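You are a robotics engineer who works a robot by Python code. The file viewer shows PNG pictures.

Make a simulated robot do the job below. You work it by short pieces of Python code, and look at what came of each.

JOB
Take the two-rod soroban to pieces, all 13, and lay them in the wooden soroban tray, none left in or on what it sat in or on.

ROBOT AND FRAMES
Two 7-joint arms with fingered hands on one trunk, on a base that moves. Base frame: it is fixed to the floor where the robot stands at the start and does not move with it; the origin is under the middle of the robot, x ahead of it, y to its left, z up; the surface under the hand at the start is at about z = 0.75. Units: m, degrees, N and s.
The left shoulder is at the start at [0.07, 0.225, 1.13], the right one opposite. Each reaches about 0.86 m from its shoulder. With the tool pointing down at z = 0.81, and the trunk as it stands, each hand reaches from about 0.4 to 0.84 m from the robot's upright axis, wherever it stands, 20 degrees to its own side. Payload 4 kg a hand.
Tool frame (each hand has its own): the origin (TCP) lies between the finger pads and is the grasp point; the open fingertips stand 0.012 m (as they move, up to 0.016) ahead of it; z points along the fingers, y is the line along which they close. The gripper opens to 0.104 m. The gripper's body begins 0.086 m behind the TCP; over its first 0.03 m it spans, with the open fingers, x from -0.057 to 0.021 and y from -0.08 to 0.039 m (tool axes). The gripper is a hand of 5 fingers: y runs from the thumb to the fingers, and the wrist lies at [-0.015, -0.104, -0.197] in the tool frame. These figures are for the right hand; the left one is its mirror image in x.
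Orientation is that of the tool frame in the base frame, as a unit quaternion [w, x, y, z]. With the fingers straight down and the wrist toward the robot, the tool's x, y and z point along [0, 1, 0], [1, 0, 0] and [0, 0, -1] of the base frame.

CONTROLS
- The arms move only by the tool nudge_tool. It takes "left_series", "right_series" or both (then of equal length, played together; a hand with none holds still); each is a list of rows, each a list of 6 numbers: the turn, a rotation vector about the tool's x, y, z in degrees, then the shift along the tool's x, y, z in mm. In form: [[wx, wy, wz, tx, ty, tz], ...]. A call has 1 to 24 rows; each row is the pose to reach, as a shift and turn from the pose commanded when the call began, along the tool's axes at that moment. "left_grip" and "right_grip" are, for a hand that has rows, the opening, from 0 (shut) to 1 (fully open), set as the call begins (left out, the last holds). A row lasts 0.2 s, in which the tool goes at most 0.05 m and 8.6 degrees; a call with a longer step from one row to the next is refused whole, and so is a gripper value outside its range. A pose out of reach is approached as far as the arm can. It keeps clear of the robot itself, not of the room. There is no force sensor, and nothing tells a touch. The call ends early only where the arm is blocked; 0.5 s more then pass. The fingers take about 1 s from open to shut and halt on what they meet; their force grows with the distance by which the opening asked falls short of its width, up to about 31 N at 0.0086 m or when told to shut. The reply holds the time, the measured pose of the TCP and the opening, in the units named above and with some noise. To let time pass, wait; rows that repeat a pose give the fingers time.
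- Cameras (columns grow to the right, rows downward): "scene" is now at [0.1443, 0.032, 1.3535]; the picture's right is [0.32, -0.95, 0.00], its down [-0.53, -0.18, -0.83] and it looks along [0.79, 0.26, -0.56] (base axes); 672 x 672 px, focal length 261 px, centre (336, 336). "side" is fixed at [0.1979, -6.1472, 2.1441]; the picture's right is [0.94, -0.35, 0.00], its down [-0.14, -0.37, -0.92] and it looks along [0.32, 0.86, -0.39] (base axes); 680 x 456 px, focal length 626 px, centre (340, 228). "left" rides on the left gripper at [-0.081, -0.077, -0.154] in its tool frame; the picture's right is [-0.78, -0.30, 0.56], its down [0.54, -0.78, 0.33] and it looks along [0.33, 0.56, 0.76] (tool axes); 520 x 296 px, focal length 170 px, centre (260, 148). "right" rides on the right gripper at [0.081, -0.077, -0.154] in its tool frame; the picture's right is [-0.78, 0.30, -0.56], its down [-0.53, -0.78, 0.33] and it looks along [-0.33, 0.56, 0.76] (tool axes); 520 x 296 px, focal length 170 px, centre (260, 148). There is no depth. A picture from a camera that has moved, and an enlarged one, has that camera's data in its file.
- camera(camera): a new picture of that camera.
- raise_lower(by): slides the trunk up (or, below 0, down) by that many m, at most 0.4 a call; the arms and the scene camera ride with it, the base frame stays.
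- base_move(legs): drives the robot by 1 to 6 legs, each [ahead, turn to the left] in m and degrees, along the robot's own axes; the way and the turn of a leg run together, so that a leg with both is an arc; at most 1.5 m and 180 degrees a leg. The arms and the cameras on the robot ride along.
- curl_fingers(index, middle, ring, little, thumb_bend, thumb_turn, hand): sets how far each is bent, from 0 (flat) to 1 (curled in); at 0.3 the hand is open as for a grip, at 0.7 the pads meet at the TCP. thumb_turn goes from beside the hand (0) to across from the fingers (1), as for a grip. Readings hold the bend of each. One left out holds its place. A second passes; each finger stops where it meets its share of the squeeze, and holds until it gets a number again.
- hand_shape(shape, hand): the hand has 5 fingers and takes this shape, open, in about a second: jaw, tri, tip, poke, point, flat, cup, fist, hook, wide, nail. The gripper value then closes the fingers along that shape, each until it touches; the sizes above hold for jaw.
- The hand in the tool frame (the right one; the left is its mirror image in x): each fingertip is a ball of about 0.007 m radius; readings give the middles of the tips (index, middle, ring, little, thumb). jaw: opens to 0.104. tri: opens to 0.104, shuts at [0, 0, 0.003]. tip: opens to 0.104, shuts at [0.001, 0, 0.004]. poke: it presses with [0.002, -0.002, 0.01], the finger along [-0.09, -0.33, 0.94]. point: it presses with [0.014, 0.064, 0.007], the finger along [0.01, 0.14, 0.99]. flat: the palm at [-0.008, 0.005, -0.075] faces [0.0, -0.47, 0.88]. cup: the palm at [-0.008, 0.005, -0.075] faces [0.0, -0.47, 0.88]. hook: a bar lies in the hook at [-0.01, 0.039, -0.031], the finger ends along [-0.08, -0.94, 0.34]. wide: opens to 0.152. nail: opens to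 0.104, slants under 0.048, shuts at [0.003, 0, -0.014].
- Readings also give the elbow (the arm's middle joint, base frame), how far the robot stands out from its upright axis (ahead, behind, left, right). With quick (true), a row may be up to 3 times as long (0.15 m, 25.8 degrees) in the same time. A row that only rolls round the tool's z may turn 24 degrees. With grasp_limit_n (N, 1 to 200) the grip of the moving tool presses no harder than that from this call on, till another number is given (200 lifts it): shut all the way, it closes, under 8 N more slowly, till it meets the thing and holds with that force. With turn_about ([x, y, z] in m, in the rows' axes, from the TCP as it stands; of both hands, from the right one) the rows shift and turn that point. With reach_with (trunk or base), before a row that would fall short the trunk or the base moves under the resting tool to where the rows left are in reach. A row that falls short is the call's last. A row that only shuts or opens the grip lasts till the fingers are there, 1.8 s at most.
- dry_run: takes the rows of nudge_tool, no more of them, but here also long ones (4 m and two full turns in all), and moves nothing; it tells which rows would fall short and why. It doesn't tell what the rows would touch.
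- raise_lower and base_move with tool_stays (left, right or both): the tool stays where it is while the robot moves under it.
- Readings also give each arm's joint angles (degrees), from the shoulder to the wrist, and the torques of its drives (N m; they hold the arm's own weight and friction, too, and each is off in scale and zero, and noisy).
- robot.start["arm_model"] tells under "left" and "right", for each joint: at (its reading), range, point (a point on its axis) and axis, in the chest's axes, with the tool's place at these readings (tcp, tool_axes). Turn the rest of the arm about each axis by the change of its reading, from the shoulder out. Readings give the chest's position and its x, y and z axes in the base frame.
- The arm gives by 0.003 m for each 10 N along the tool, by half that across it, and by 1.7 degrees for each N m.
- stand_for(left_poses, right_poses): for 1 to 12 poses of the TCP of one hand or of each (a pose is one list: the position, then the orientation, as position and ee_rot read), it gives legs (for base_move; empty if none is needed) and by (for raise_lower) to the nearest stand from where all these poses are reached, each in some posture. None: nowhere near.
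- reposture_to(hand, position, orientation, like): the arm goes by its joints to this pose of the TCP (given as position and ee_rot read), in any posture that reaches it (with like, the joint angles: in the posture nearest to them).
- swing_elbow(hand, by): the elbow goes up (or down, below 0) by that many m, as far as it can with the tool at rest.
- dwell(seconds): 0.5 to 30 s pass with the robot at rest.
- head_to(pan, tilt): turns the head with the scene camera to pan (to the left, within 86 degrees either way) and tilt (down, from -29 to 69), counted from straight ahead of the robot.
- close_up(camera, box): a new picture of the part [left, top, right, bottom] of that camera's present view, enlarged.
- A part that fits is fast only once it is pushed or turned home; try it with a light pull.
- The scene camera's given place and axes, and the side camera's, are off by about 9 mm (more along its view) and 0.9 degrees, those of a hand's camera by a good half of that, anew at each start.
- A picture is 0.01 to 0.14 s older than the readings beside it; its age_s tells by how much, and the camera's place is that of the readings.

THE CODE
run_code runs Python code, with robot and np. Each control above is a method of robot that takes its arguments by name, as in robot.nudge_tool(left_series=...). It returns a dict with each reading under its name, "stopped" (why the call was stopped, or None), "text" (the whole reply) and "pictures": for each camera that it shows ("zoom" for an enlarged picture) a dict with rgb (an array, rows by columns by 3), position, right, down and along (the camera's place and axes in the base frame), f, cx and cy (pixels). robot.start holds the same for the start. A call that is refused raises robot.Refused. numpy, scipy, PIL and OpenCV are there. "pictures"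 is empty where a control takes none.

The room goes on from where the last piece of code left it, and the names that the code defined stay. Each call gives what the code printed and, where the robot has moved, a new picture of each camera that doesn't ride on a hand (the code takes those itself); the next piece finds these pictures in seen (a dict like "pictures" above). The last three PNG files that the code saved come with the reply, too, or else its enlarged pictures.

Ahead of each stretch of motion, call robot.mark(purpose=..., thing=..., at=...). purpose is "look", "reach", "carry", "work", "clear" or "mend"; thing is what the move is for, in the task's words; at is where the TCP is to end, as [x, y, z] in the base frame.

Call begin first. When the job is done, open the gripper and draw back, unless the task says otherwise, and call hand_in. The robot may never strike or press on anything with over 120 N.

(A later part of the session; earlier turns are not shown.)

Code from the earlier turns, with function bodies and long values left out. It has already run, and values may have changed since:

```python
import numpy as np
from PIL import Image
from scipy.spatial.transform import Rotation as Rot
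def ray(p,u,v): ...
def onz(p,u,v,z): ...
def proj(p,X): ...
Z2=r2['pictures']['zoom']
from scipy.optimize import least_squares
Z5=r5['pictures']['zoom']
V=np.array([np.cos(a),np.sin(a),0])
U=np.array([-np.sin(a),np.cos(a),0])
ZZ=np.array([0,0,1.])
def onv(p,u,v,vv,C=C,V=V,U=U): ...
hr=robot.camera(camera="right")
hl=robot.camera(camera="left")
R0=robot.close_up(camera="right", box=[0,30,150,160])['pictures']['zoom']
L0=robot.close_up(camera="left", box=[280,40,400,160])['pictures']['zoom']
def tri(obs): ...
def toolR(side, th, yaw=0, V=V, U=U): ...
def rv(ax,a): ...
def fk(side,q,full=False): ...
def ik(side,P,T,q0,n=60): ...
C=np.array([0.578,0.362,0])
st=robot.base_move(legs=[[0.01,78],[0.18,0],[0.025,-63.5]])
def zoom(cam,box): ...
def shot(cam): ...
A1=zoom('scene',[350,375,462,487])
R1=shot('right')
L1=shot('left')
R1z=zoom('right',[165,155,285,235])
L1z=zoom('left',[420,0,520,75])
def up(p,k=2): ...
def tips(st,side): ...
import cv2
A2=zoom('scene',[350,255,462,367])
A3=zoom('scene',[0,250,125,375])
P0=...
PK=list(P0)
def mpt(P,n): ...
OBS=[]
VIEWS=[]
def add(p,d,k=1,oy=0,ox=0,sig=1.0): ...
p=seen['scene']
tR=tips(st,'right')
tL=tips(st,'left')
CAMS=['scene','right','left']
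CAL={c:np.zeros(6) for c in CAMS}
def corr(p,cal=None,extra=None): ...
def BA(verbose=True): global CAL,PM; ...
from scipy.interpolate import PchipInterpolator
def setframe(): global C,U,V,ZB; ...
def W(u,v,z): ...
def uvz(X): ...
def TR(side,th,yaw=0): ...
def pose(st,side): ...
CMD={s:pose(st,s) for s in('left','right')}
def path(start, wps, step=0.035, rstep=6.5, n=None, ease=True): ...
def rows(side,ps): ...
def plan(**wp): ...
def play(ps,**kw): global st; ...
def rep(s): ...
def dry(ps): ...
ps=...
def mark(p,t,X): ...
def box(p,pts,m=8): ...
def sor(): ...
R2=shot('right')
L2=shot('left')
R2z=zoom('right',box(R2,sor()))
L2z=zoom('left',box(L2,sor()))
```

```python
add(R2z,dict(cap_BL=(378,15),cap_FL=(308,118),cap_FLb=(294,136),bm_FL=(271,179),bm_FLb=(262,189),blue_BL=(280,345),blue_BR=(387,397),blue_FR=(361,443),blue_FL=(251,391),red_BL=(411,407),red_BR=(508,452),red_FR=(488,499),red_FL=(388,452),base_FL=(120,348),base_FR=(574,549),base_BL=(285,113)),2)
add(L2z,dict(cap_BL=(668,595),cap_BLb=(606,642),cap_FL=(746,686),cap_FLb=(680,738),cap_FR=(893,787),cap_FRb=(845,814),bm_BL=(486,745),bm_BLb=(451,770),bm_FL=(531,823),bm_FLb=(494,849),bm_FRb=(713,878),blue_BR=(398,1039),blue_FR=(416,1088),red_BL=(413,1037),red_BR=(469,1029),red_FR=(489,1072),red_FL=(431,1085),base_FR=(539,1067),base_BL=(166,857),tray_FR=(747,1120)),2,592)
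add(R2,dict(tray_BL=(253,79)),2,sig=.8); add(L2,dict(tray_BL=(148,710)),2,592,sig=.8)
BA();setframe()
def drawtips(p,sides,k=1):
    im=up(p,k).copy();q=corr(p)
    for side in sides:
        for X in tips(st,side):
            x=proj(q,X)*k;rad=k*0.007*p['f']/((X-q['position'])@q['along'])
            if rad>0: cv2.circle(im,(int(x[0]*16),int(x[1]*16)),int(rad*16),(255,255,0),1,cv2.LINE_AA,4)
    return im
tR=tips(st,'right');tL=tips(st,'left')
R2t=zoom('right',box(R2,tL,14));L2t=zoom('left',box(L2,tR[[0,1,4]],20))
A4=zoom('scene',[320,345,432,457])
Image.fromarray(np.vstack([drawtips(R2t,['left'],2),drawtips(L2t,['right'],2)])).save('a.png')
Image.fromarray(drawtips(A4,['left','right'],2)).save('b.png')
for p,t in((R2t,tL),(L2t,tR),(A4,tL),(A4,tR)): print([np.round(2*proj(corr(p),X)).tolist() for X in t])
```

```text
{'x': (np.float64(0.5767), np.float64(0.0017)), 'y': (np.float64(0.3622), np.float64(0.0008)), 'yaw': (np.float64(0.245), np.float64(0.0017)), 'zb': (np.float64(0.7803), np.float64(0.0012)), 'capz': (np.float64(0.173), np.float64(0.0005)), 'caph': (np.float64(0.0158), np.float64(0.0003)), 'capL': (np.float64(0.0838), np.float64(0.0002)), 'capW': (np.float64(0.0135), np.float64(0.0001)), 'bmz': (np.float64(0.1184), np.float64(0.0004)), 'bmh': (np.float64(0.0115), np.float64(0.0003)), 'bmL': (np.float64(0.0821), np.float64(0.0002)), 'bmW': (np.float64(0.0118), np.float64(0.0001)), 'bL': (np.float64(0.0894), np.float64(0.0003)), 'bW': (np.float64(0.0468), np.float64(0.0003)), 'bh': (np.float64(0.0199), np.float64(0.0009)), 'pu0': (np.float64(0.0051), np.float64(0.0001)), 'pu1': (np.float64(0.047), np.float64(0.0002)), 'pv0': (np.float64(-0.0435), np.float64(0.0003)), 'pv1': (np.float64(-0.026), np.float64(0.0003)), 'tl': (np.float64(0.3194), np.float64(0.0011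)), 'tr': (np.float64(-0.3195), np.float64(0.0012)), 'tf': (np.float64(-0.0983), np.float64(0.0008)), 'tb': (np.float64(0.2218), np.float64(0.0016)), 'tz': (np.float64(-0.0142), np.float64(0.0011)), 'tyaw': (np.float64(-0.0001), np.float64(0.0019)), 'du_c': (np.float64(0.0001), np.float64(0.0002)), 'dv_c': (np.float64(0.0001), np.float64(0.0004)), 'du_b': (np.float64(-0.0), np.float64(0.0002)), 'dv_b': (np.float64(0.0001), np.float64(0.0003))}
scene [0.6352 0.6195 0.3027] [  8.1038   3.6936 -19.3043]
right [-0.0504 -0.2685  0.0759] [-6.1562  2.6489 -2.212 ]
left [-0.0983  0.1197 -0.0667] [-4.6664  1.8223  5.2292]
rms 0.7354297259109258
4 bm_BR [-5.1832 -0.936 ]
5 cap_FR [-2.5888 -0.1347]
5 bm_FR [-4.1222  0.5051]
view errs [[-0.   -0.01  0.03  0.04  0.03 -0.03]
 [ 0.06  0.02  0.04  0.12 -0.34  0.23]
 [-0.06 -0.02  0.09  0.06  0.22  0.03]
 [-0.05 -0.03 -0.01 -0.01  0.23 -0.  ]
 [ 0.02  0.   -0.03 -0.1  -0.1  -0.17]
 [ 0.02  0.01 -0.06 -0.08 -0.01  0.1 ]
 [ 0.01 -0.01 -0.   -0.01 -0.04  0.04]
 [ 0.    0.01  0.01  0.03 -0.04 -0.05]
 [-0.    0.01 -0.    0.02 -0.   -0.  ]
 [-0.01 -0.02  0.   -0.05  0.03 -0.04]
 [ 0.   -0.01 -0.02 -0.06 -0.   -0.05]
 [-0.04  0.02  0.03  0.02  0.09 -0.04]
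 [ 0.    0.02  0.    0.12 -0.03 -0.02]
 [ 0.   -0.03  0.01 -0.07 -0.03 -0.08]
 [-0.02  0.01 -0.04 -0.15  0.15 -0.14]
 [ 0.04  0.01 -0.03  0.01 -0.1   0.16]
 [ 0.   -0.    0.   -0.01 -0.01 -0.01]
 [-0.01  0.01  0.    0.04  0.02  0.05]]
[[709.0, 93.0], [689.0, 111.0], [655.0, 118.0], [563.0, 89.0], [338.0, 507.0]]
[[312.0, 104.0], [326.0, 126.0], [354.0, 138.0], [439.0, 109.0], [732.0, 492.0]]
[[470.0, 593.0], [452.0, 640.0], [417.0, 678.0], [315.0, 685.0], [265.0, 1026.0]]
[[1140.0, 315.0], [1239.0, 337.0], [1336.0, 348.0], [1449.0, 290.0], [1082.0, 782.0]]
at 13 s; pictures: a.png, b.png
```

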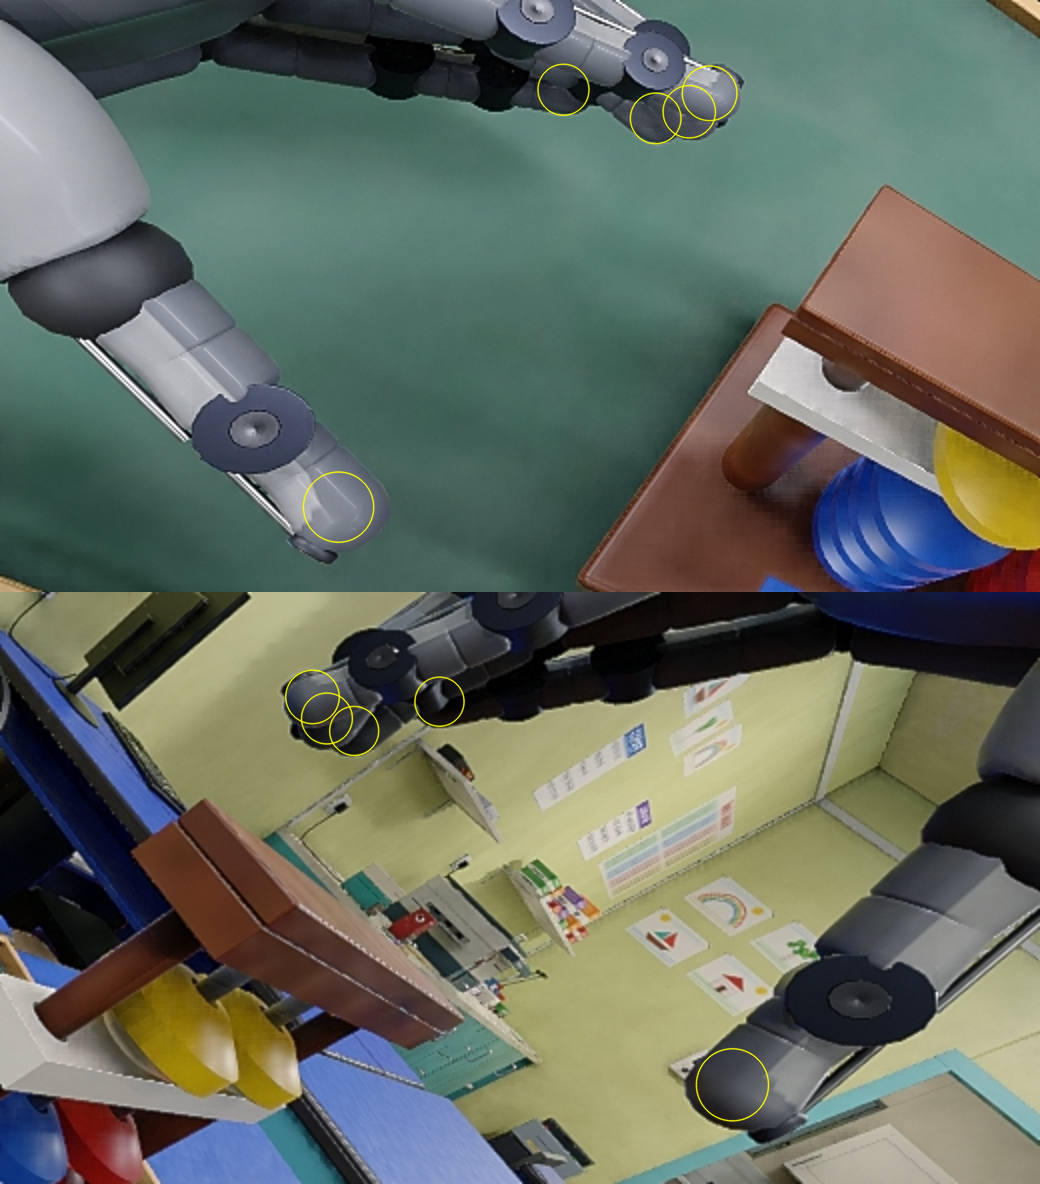

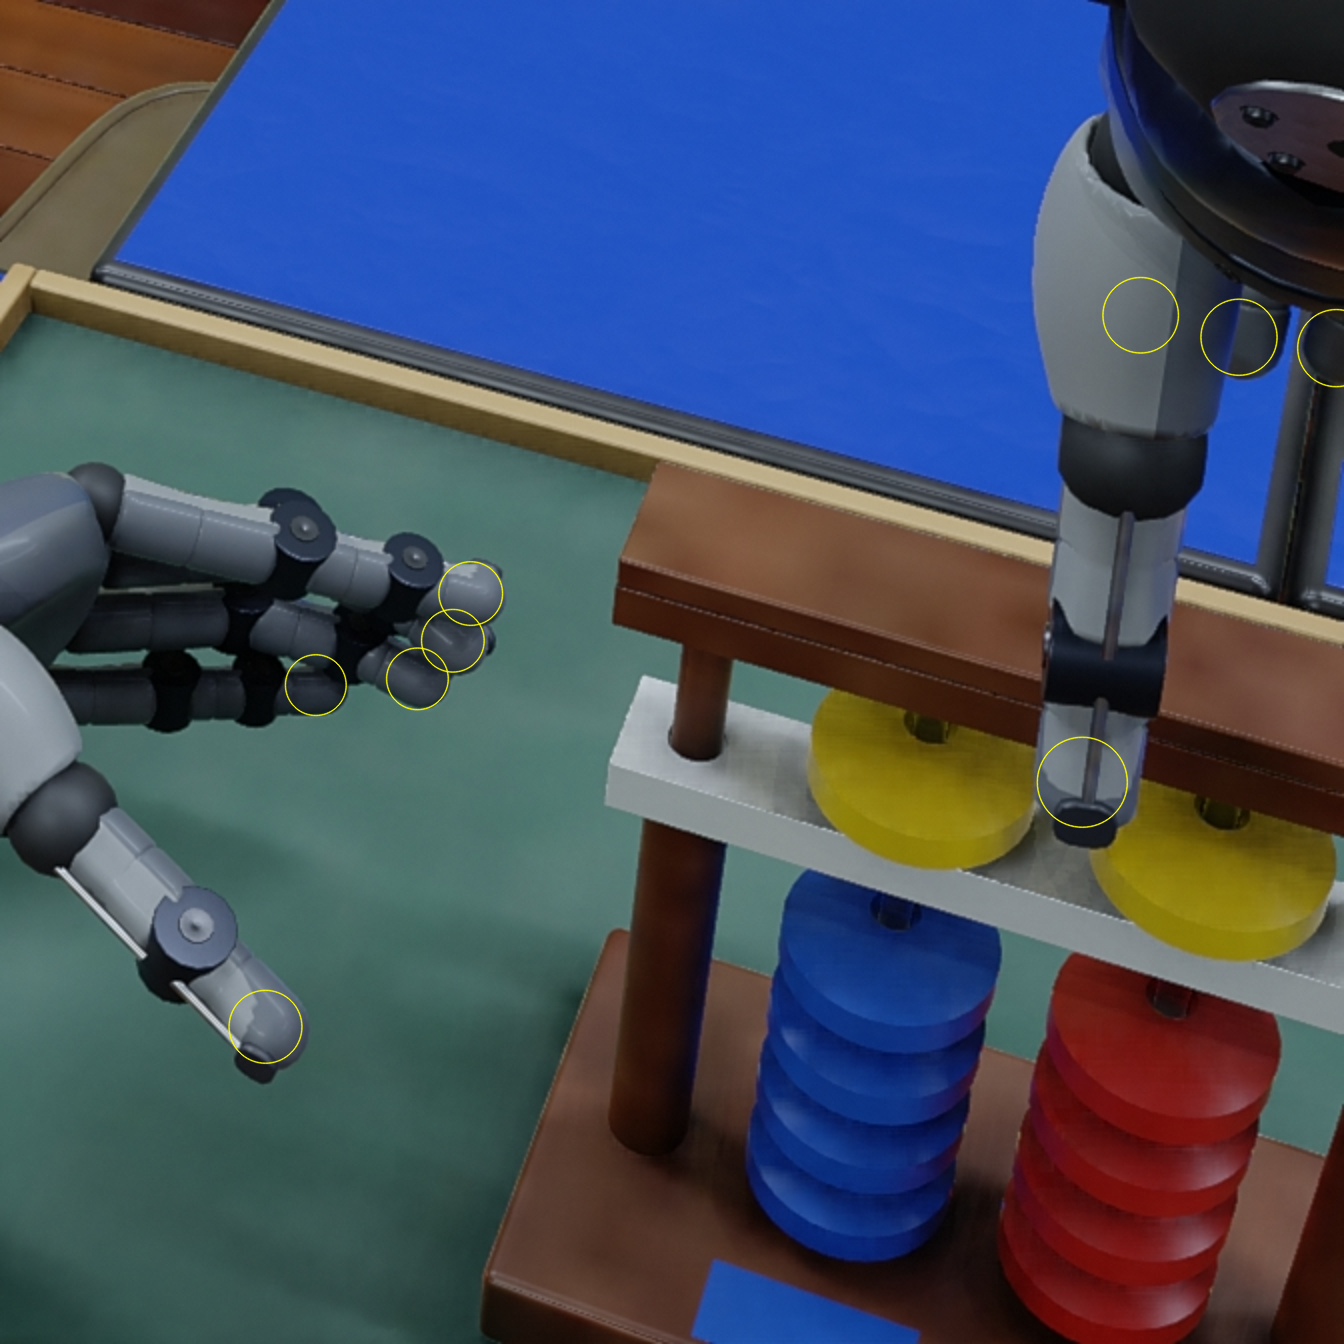

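```python
add(R2t,[(tL[4],(344,508)),(tL[0],(711,93))],2,sig=1.5)
add(L2t,[(tR[4],(729,491)),(tR[0],(312,104))],2,sig=1.5)
add(A4,[(tL[4],(266,1026)),(tL[0],(470,593)),(tL[2],(418,676)),(tL[3],(316,686)),(tR[4],(1086,782)),(tR[1],(1246,338))],2,sig=1.5)
BA(False);setframe();print(C,ZB,np.degrees(PM['yaw']),PM['bh'],PM['capz'],PM['bmz'])
def poly(im,p,pts,k,col=(255,255,255),closed=True):
    q=corr(p);xy=np.array([proj(q,X)*k for X in pts]);cv2.polylines(im,[np.int32(xy*16)],closed,col,1,cv2.LINE_AA,4)
def circ(u,v,z,r,a0=0,a1=360): return [W(u+r*np.sin(a),v-r*np.cos(a),z) for a in np.radians(np.linspace(a0,a1,40))]
def overlay(p,k=2):
    im=up(p,k).copy()
    for u in(.026,-.026):
        for z in [ZB+.011+.022*i for i in range(4)]+[ZB+PM['bmz']+.011]:
            for dz in(-.0035,.0035): poly(im,p,circ(u,0,z+dz,.022,-80,80),k,closed=False)
    for u in(.068,-.068):
        poly(im,p,circ(u,0,ZB,.008),k,(0,255,0));poly(im,p,circ(u,0,ZB+PM['bmz'],.005),k,(0,255,0))
    return im
Image.fromarray(overlay(A1)).save('a.png')
Image.fromarray(np.vstack([overlay(L2z),overlay(L1z)])).save('b.png')
```

```text
[0.5763 0.3625 0.    ] 0.7804955576073774 14.04508144536615 0.019927592291260843 0.172834435638165 0.11828755139122962
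at 13 s; pictures: a.png, b.png
```

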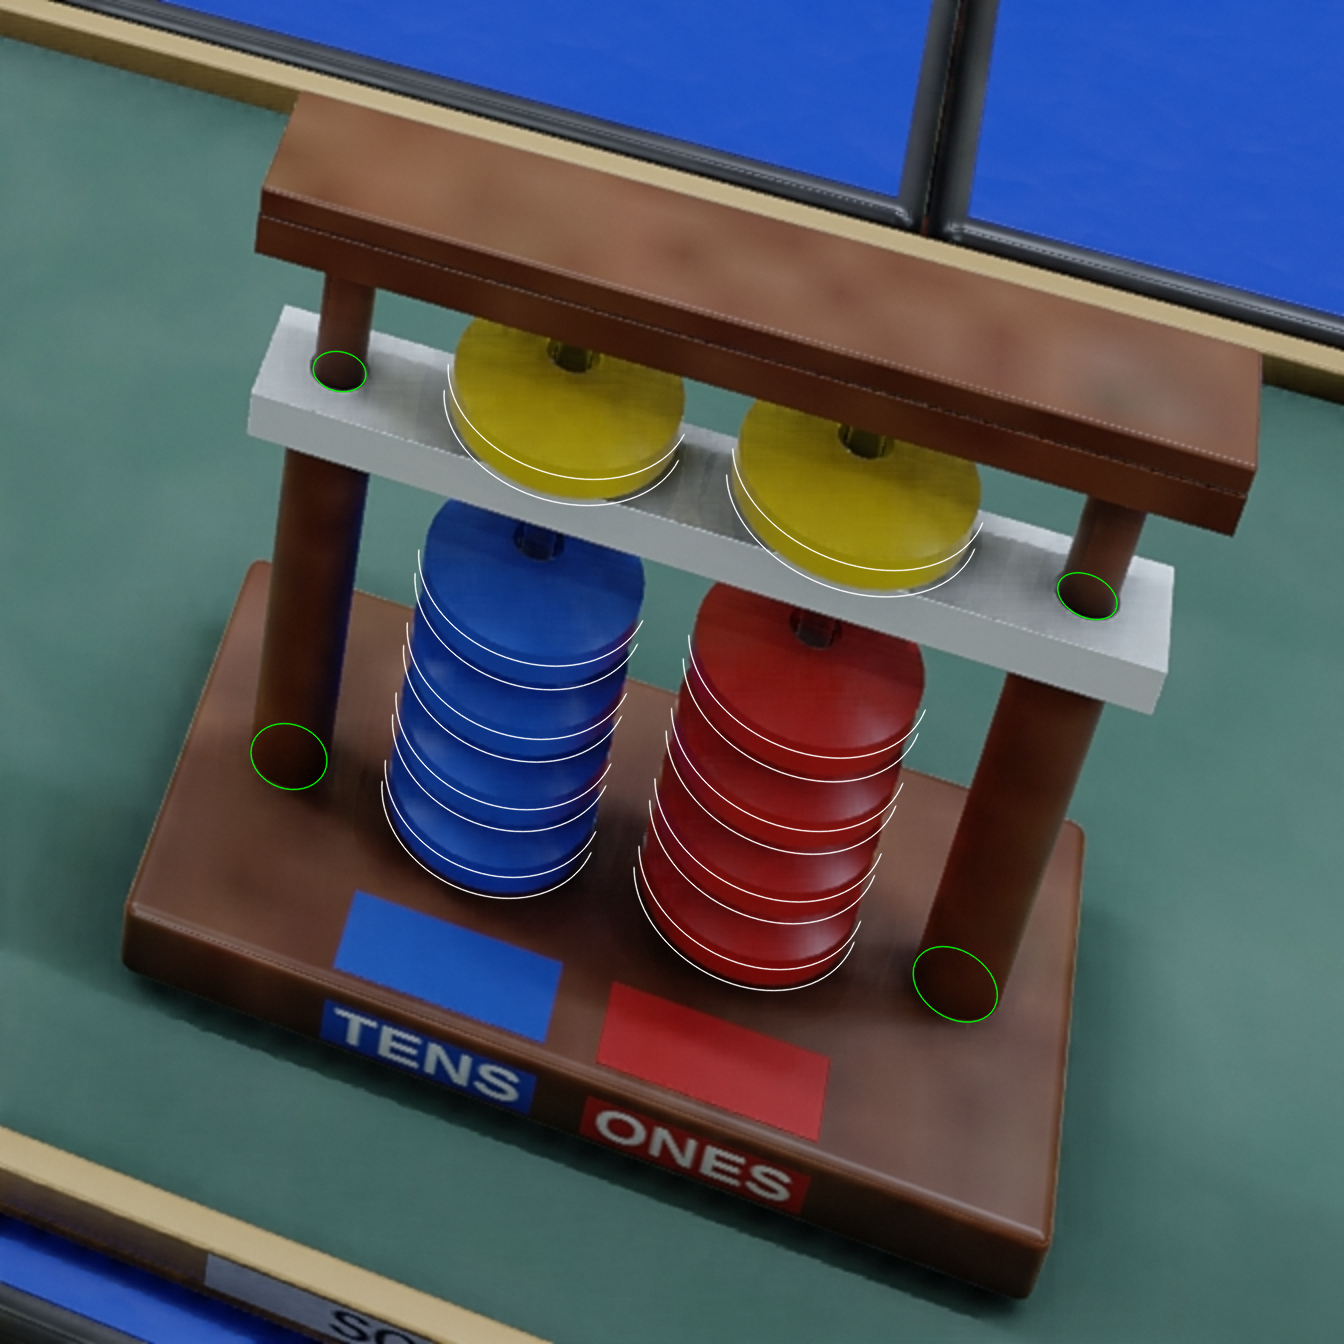

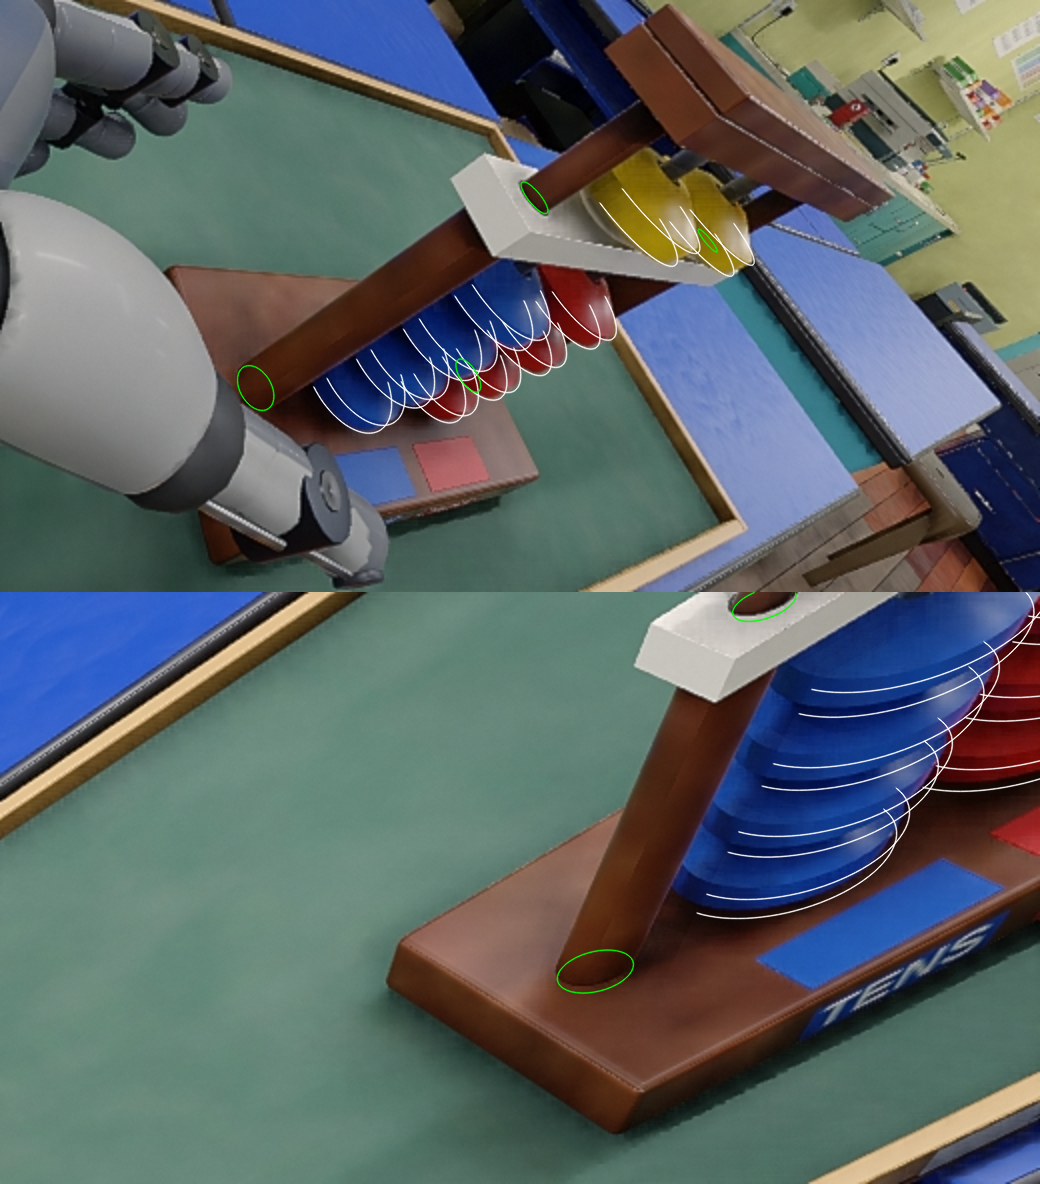

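```python
C=C+V*.0009-U*.0004
r=robot.camera(camera='left');print(r.keys(), r['text'])
st1=dict(left_position=[0.2174, 0.8063, 1.1539],left_ee_rot=[0.001, 0.586, 0.81, -0.001],right_position=[0.5227, 0.3971, 1.1547],right_ee_rot=[0.0, 0.585, 0.811, 0.0])
MOUNT={}
for s,pp in(('left',[(st1,L1),(robot.start,hl['pictures']['left'])]),('right',[(st1,R1),(robot.start,hr['pictures']['right'])])):
    ts=[];Rs=[]
    for s_,p in pp:
        P,T=pose(s_,s);M=np.column_stack([p['right'],p['down'],p['along']]);ts.append(T.T@(p['position']-P));Rs.append(T.T@M)
    print(s,ts,np.degrees(Rot.from_matrix(Rs[0].T@Rs[1]).as_rotvec()));MOUNT[s]=(np.mean(ts,0),Rot.from_matrix(Rs).mean().as_matrix())
def campose(s):
    p=shot(s);M=np.column_stack([p['right'],p['down'],p['along']]);T=M@MOUNT[s][1].T;return p['position']-T@MOUNT[s][0],T
for s in('left','right'):
    for i in range(3):
        P,T=campose(s);print(s,1000*(uvz(P)-uvz(CMD[s][0])),np.degrees(Rot.from_matrix(T@CMD[s][1].T).as_rotvec()))
```

```text
dict_keys(['stopped', 'text', 'taken', 'pictures']) taken
left [array([-0.0829, -0.0778, -0.1548]), array([-0.0824, -0.0769, -0.1537])] [-0.0203  0.2078  0.1073]
right [array([ 0.0839, -0.0775, -0.1567]), array([ 0.0821, -0.0766, -0.1565])] [ 0.0746 -0.0741 -0.034 ]
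left [ 0.9682  0.3359 -1.6616] [ 0.2294  0.2207 -0.2662]
left [ 0.9682  0.3359 -1.6616] [ 0.2294  0.2207 -0.2662]
left [ 0.9682  0.3359 -1.6616] [ 0.2294  0.2207 -0.2662]
right [-0.6497  1.1727 -0.2934] [-0.1502  0.104   0.3559]
right [-0.6497  1.1727 -0.2934] [-0.1502  0.104   0.3559]
right [-0.6497  1.1727 -0.2934] [-0.1502  0.104   0.3559]
at 13 s; pictures: none, as the robot has not moved
```

```python
TL=TR('left',75);PLp=W(.068,0,.846)-TL@np.array([0,0,.006])
PRc=W(0.001,0,.9525)
mark('reach','top bar of the soroban (left hand steadies the frame at its post)',PRc)
play(plan(left=[(PLp,TL,.02)],right=[(PRc,TR('right',0),.02)]),grasp_limit_n=20)
def curl(side,**kw):
    global st
    st=robot.curl_fingers(hand=side,**kw)
    print(side,'stopped',st['stopped'],'bend',st[side+'_bend'],'open',st[side+'_opening'],'t',st['clock']);print(' tips',st[side+'_fingertips']);print(' uvz',uvz(tips(st,side))[[0,1,4]].round(4).tolist())
curl('left',index=.7,middle=.7,thumb_bend=.7,ring=0,little=0)
curl('right',index=.7,middle=.7,thumb_bend=.7,ring=0,little=0)
def look(name='a.png',b=[335,345,470,487]):
    A=zoom('scene',b);R=shot('right');L=shot('left')
    Rz=zoom('right',[120,100,370,270]);Lz=zoom('left',[170,100,420,270])
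    im=np.zeros((672,672+520,3),np.uint8);im[:,:672]=A['rgb'];im[:296,672:]=Rz['rgb'];im[336:632,672:]=Lz['rgb']
    Image.fromarray(im).resize((1490,840),Image.BICUBIC).save(name);return A,Rz,Lz
_=look()
print(st['text'])
```

```text
left uvz [ 0.0736 -0.0014  0.846 ] err mm [-0.2 -1.4 -1.6] rot err [ 0.33  0.13 -0.18] q [16.5, 25.5, -20.9, 93.9, 88.1, -41.9, 21.6] elbow [ 0.3465 -0.405   0.8461] t 14.6
right uvz [0.0029 0.0005 0.9515] err mm [ 1.9  0.5 -1. ] rot err [ 0.02 -0.16 -0.15] q [93.4, 21.1, -90.3, 104.1, -123.9, 88.7, -92.1] elbow [-0.3213 -0.1404  1.1474] t 14.6
left stopped None bend [0.54, 0.53, 0.0, 0.21, 0.7, 0.98] open 0.0213 t 15.9
 tips [[-0.0067, 0.0241, 0.0071], [0.0116, 0.0275, 0.0073], [0.0323, 0.0975, -0.0238], [0.0491, 0.0635, -0.0229], [-0.0058, -0.0111, 0.0038]]
 uvz [[0.0629, 0.0233, 0.8504], [0.0675, 0.0266, 0.8327], [0.0664, -0.0119, 0.8505]]
right stopped None bend [0.51, 0.51, 0.01, 0.04, 0.72, 0.98] open 0.0241 t 17.2
 tips [[0.0082, 0.0275, 0.0065], [-0.0124, 0.0285, 0.0084], [-0.0322, 0.0954, -0.0229], [-0.0517, 0.0727, -0.0321], [0.0052, -0.0098, 0.0041]]
 uvz [[0.0098, 0.0249, 0.9465], [-0.0108, 0.0258, 0.9447], [0.0068, -0.0124, 0.9489]]
clock: 17.2
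left_position: [0.5592, 0.433, 0.8483]
left_ee_rot: [0.479, 0.489, 0.626, -0.373]
left_opening: 0.0109
left_shape: fingers
left_bend: [0.61, 0.61, 0.0, 0.2, 0.71, 1.0]
left_fingertips: [[-0.007, 0.015, 0.0055], [0.0122, 0.0159, 0.0062], [0.0328, 0.098, -0.0236], [0.0491, 0.0635, -0.0229], [-0.0025, -0.01, 0.0037]]
left_joint angles: [16.6, 25.3, -20.9, 93.9, 88.0, -41.7, 21.7]
left_joint torques: [9.21, 3.47, 2.34, 6.15, 0.65, -0.02, 0.13]
left_elbow: [0.1019, 0.5991, 0.85]
right_position: [0.5743, 0.3633, 0.953]
right_ee_rot: [0.001, 0.616, 0.788, 0.0]
right_opening: 0.0241
right_shape: fingers
right_bend: [0.51, 0.51, 0.01, 0.04, 0.72, 0.98]
right_fingertips: [[0.0082, 0.0275, 0.0065], [-0.0124, 0.0285, 0.0084], [-0.0322, 0.0954, -0.0229], [-0.0517, 0.0727, -0.0321], [0.0052, -0.0098, 0.0041]]
right_joint angles: [93.4, 21.1, -90.2, 104.2, -123.7, 88.7, -92.2]
right_joint torques: [17.63, 0.71, 7.44, -2.08, -1.65, 0.02, -0.32]
right_elbow: [0.5212, 0.0151, 1.1483]
trunk travel left (down, up): [-0.625, 0.315]
robot x, y, heading: [0.052, 0.1999, 18.5]
stands out: [0.665, 0.27, 0.433, 0.381]
chest position: [0.0513, 0.2025, 1.1298]
chest axes: [[0.949, 0.3151, 0.0003], [-0.3151, 0.949, 0.0005], [-0.0001, -0.0006, 1.0]]
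head pan, tilt: [18.6, 33.8]
at 17 s; pictures: scene, side, a.png
```

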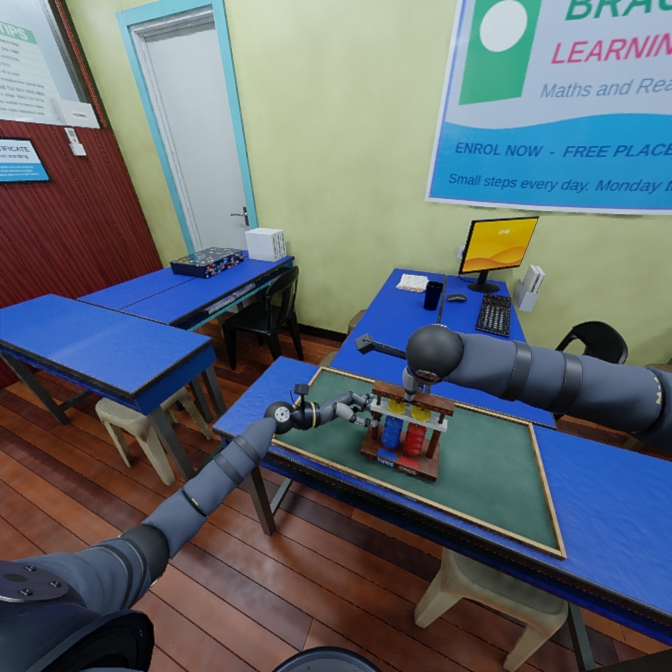

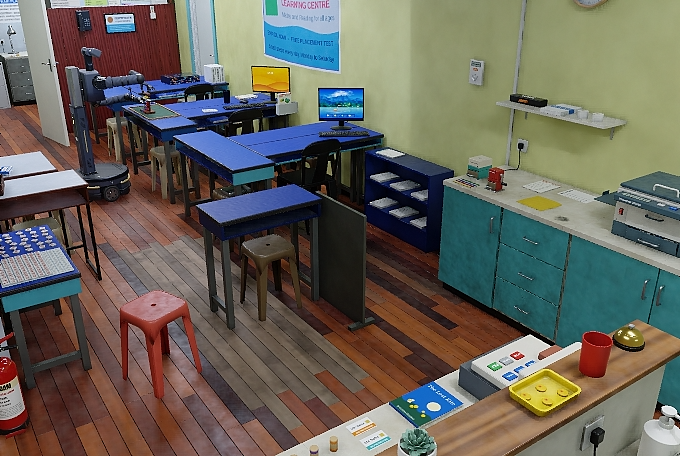

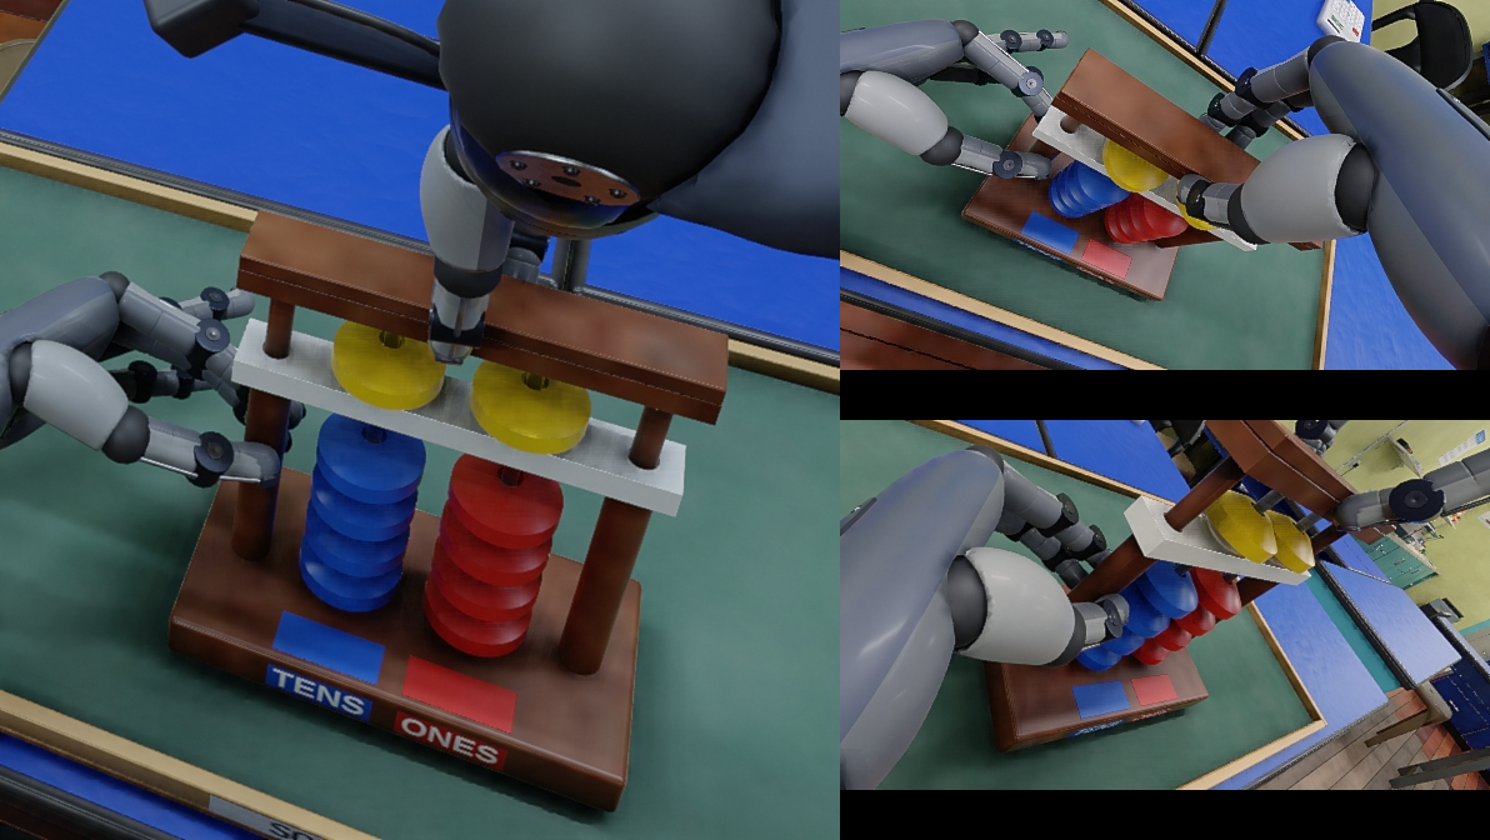

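```python
def wire(p,k=2,names=('cap','bm','base','blue','red'),sides=()):
    im=drawtips(p,sides,k);sh=C-np.array([PM['x'],PM['y'],0])
    for n in names:
        poly(im,p,[mpt(PM,n+'_'+c) for c in('FL','FR','BR','BL')],k,(0,255,0))
    return im
A5=zoom('scene',[350,375,462,487]);L5=zoom('left',[230,100,420,270]);R5=zoom('right',[140,110,310,250])
Image.fromarray(wire(A5,2,sides=['left','right'])).save('a.png')
Image.fromarray(np.vstack([wire(R5,2,sides=['left','right']),wire(L5,2,sides=['left','right'])])).save('b.png')
print(uvz(tips(st,'left')),uvz(tips(st,'right')))
```

```text
[[ 0.0658  0.0146  0.8536]
 [ 0.0701  0.0155  0.8349]
 [ 0.1043  0.0976  0.823 ]
 [ 0.1079  0.0632  0.807 ]
 [ 0.0687 -0.0104  0.8497]] [[ 0.0098  0.0249  0.9465]
 [-0.0108  0.0258  0.9447]
 [-0.0307  0.0927  0.9761]
 [-0.0501  0.0699  0.9853]
 [ 0.0068 -0.0124  0.9489]]
at 17 s; pictures: a.png, b.png
```

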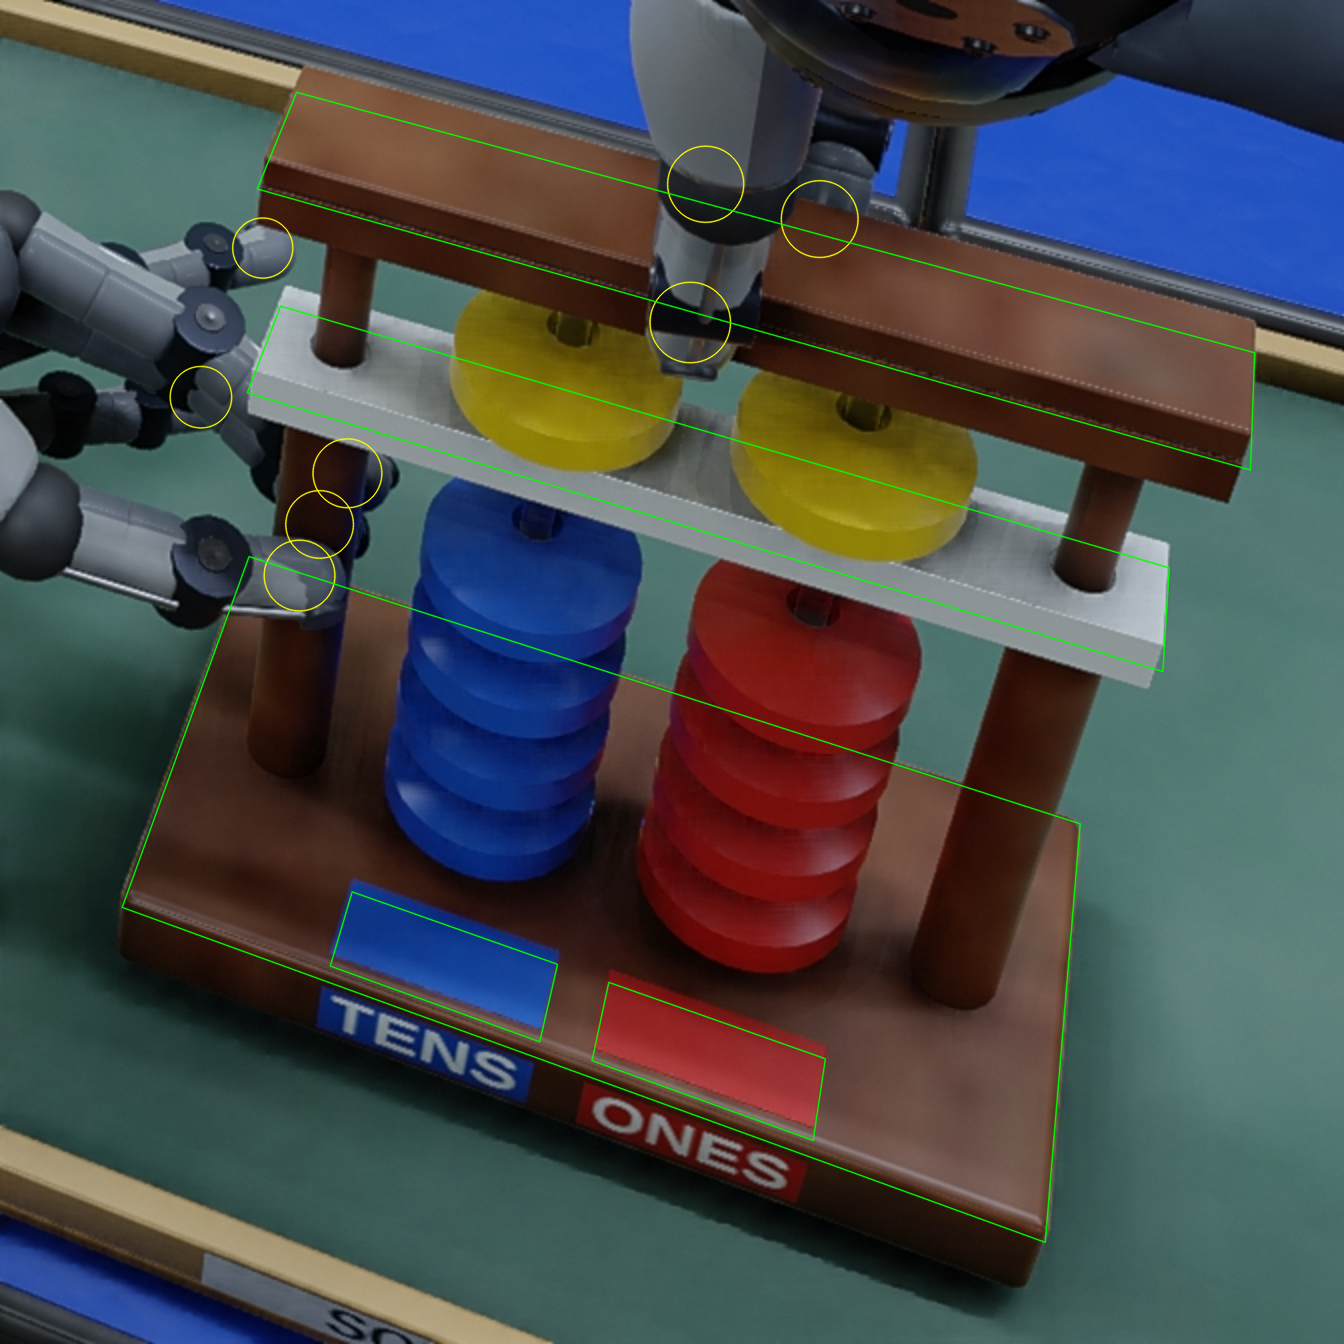

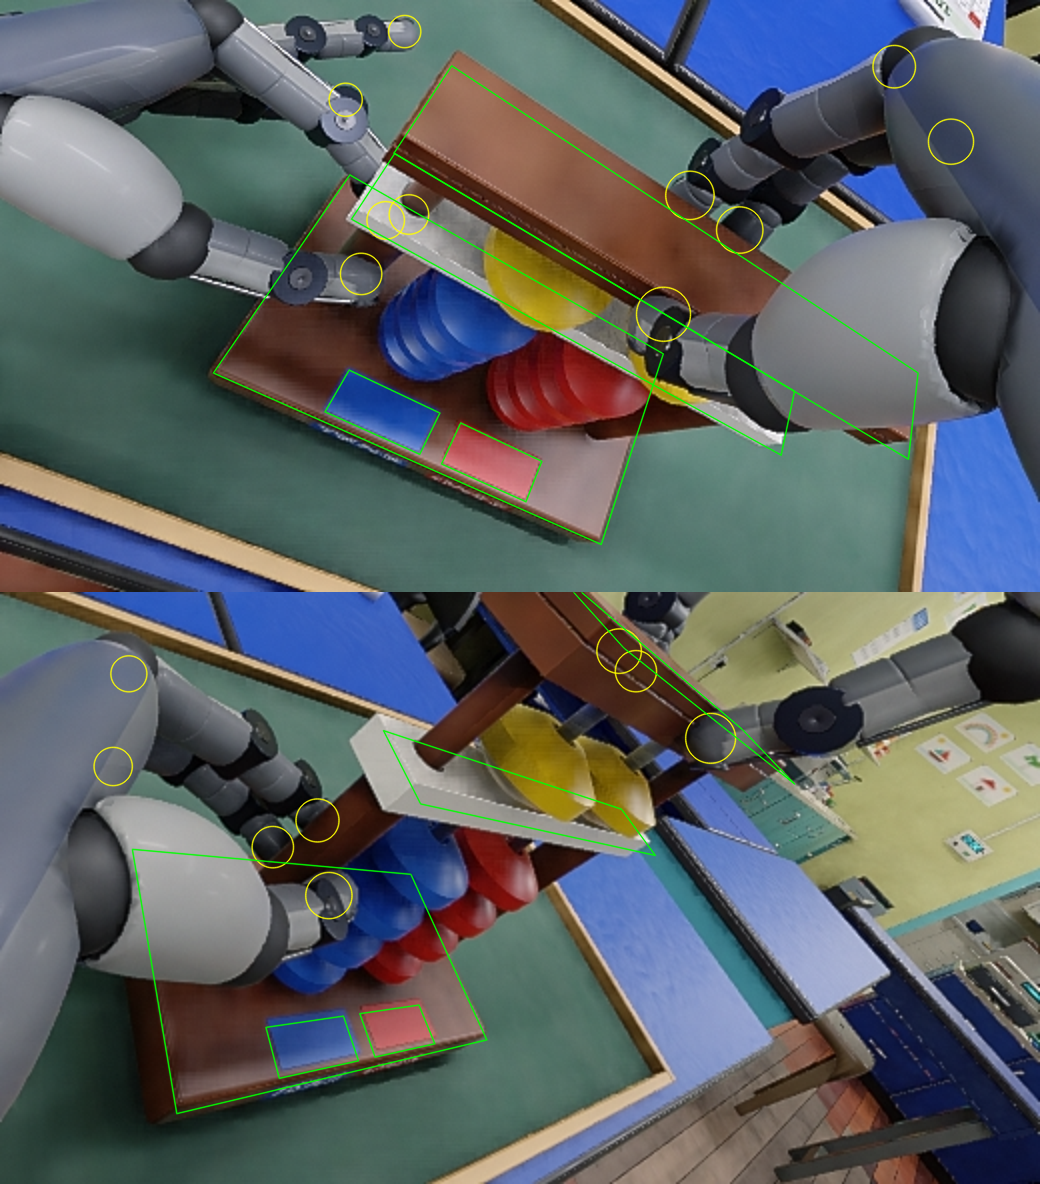

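```python
PR,TRr=CMD['right'];PL,TLl=CMD['left']
PR1=PR-V*.005-ZZ*.001;PL1=PL-V*.0022-ZZ*.0005
mark('work','top bar of the soroban',PR1+ZZ*.018)
pr=[(PR+(PR1-PR)*.5,TRr),(PR1,TRr)]+[(PR1+ZZ*z,TRr) for z in(.002,.005,.009,.013,.018)]
pl=[(PL+(PL1-PL)*.5,TLl),(PL1,TLl)]
play(dict(right=pr,left=pl))
print(st['right_bend'],st['right_fingertips'],st['right_joint torques'],st['left_bend'],st['left_joint torques'])
A5=zoom('scene',[350,365,472,487]);L5=zoom('left',[230,60,450,270]);R5=zoom('right',[140,110,310,250])
Image.fromarray(wire(A5,2,sides=['left','right'])).save('a.png')
Image.fromarray(np.vstack([wire(R5,2,sides=['left','right']),wire(L5,2,sides=['left','right'])])).save('b.png')
```

```text
right uvz [ 0.0017 -0.0044  0.9704] err mm [0.7 0.6 0.9] rot err [ 0.02 -0.16 -0.08] q [95.0, 21.1, -89.0, 104.5, -121.9, 90.0, -92.7] elbow [-0.3217 -0.1416  1.1586] t 19.1
left uvz [ 0.0715 -0.0018  0.847 ] err mm [-2.3  0.4 -0.1] rot err [ 0.15 -0.28  0.11] q [16.1, 25.4, -20.8, 94.3, 88.1, -41.5, 21.5] elbow [ 0.3448 -0.4075  0.8448] t 19.1
[0.6, 0.61, 0.0, 0.0, 0.72, 1.0] [[0.0074, 0.0176, 0.0058], [-0.0112, 0.0163, 0.0059], [-0.0326, 0.0982, -0.0235], [-0.0547, 0.0771, -0.0369], [-0.0009, -0.0067, 0.002]] [16.22, -0.97, 6.82, -0.33, -0.82, 0.1, -0.21] [0.61, 0.61, 0.0, 0.19, 0.71, 1.0] [9.92, 3.9, 2.46, 6.35, 0.45, 0.11, 0.16]
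at 19 s; pictures: scene, side, a.png, b.png
```

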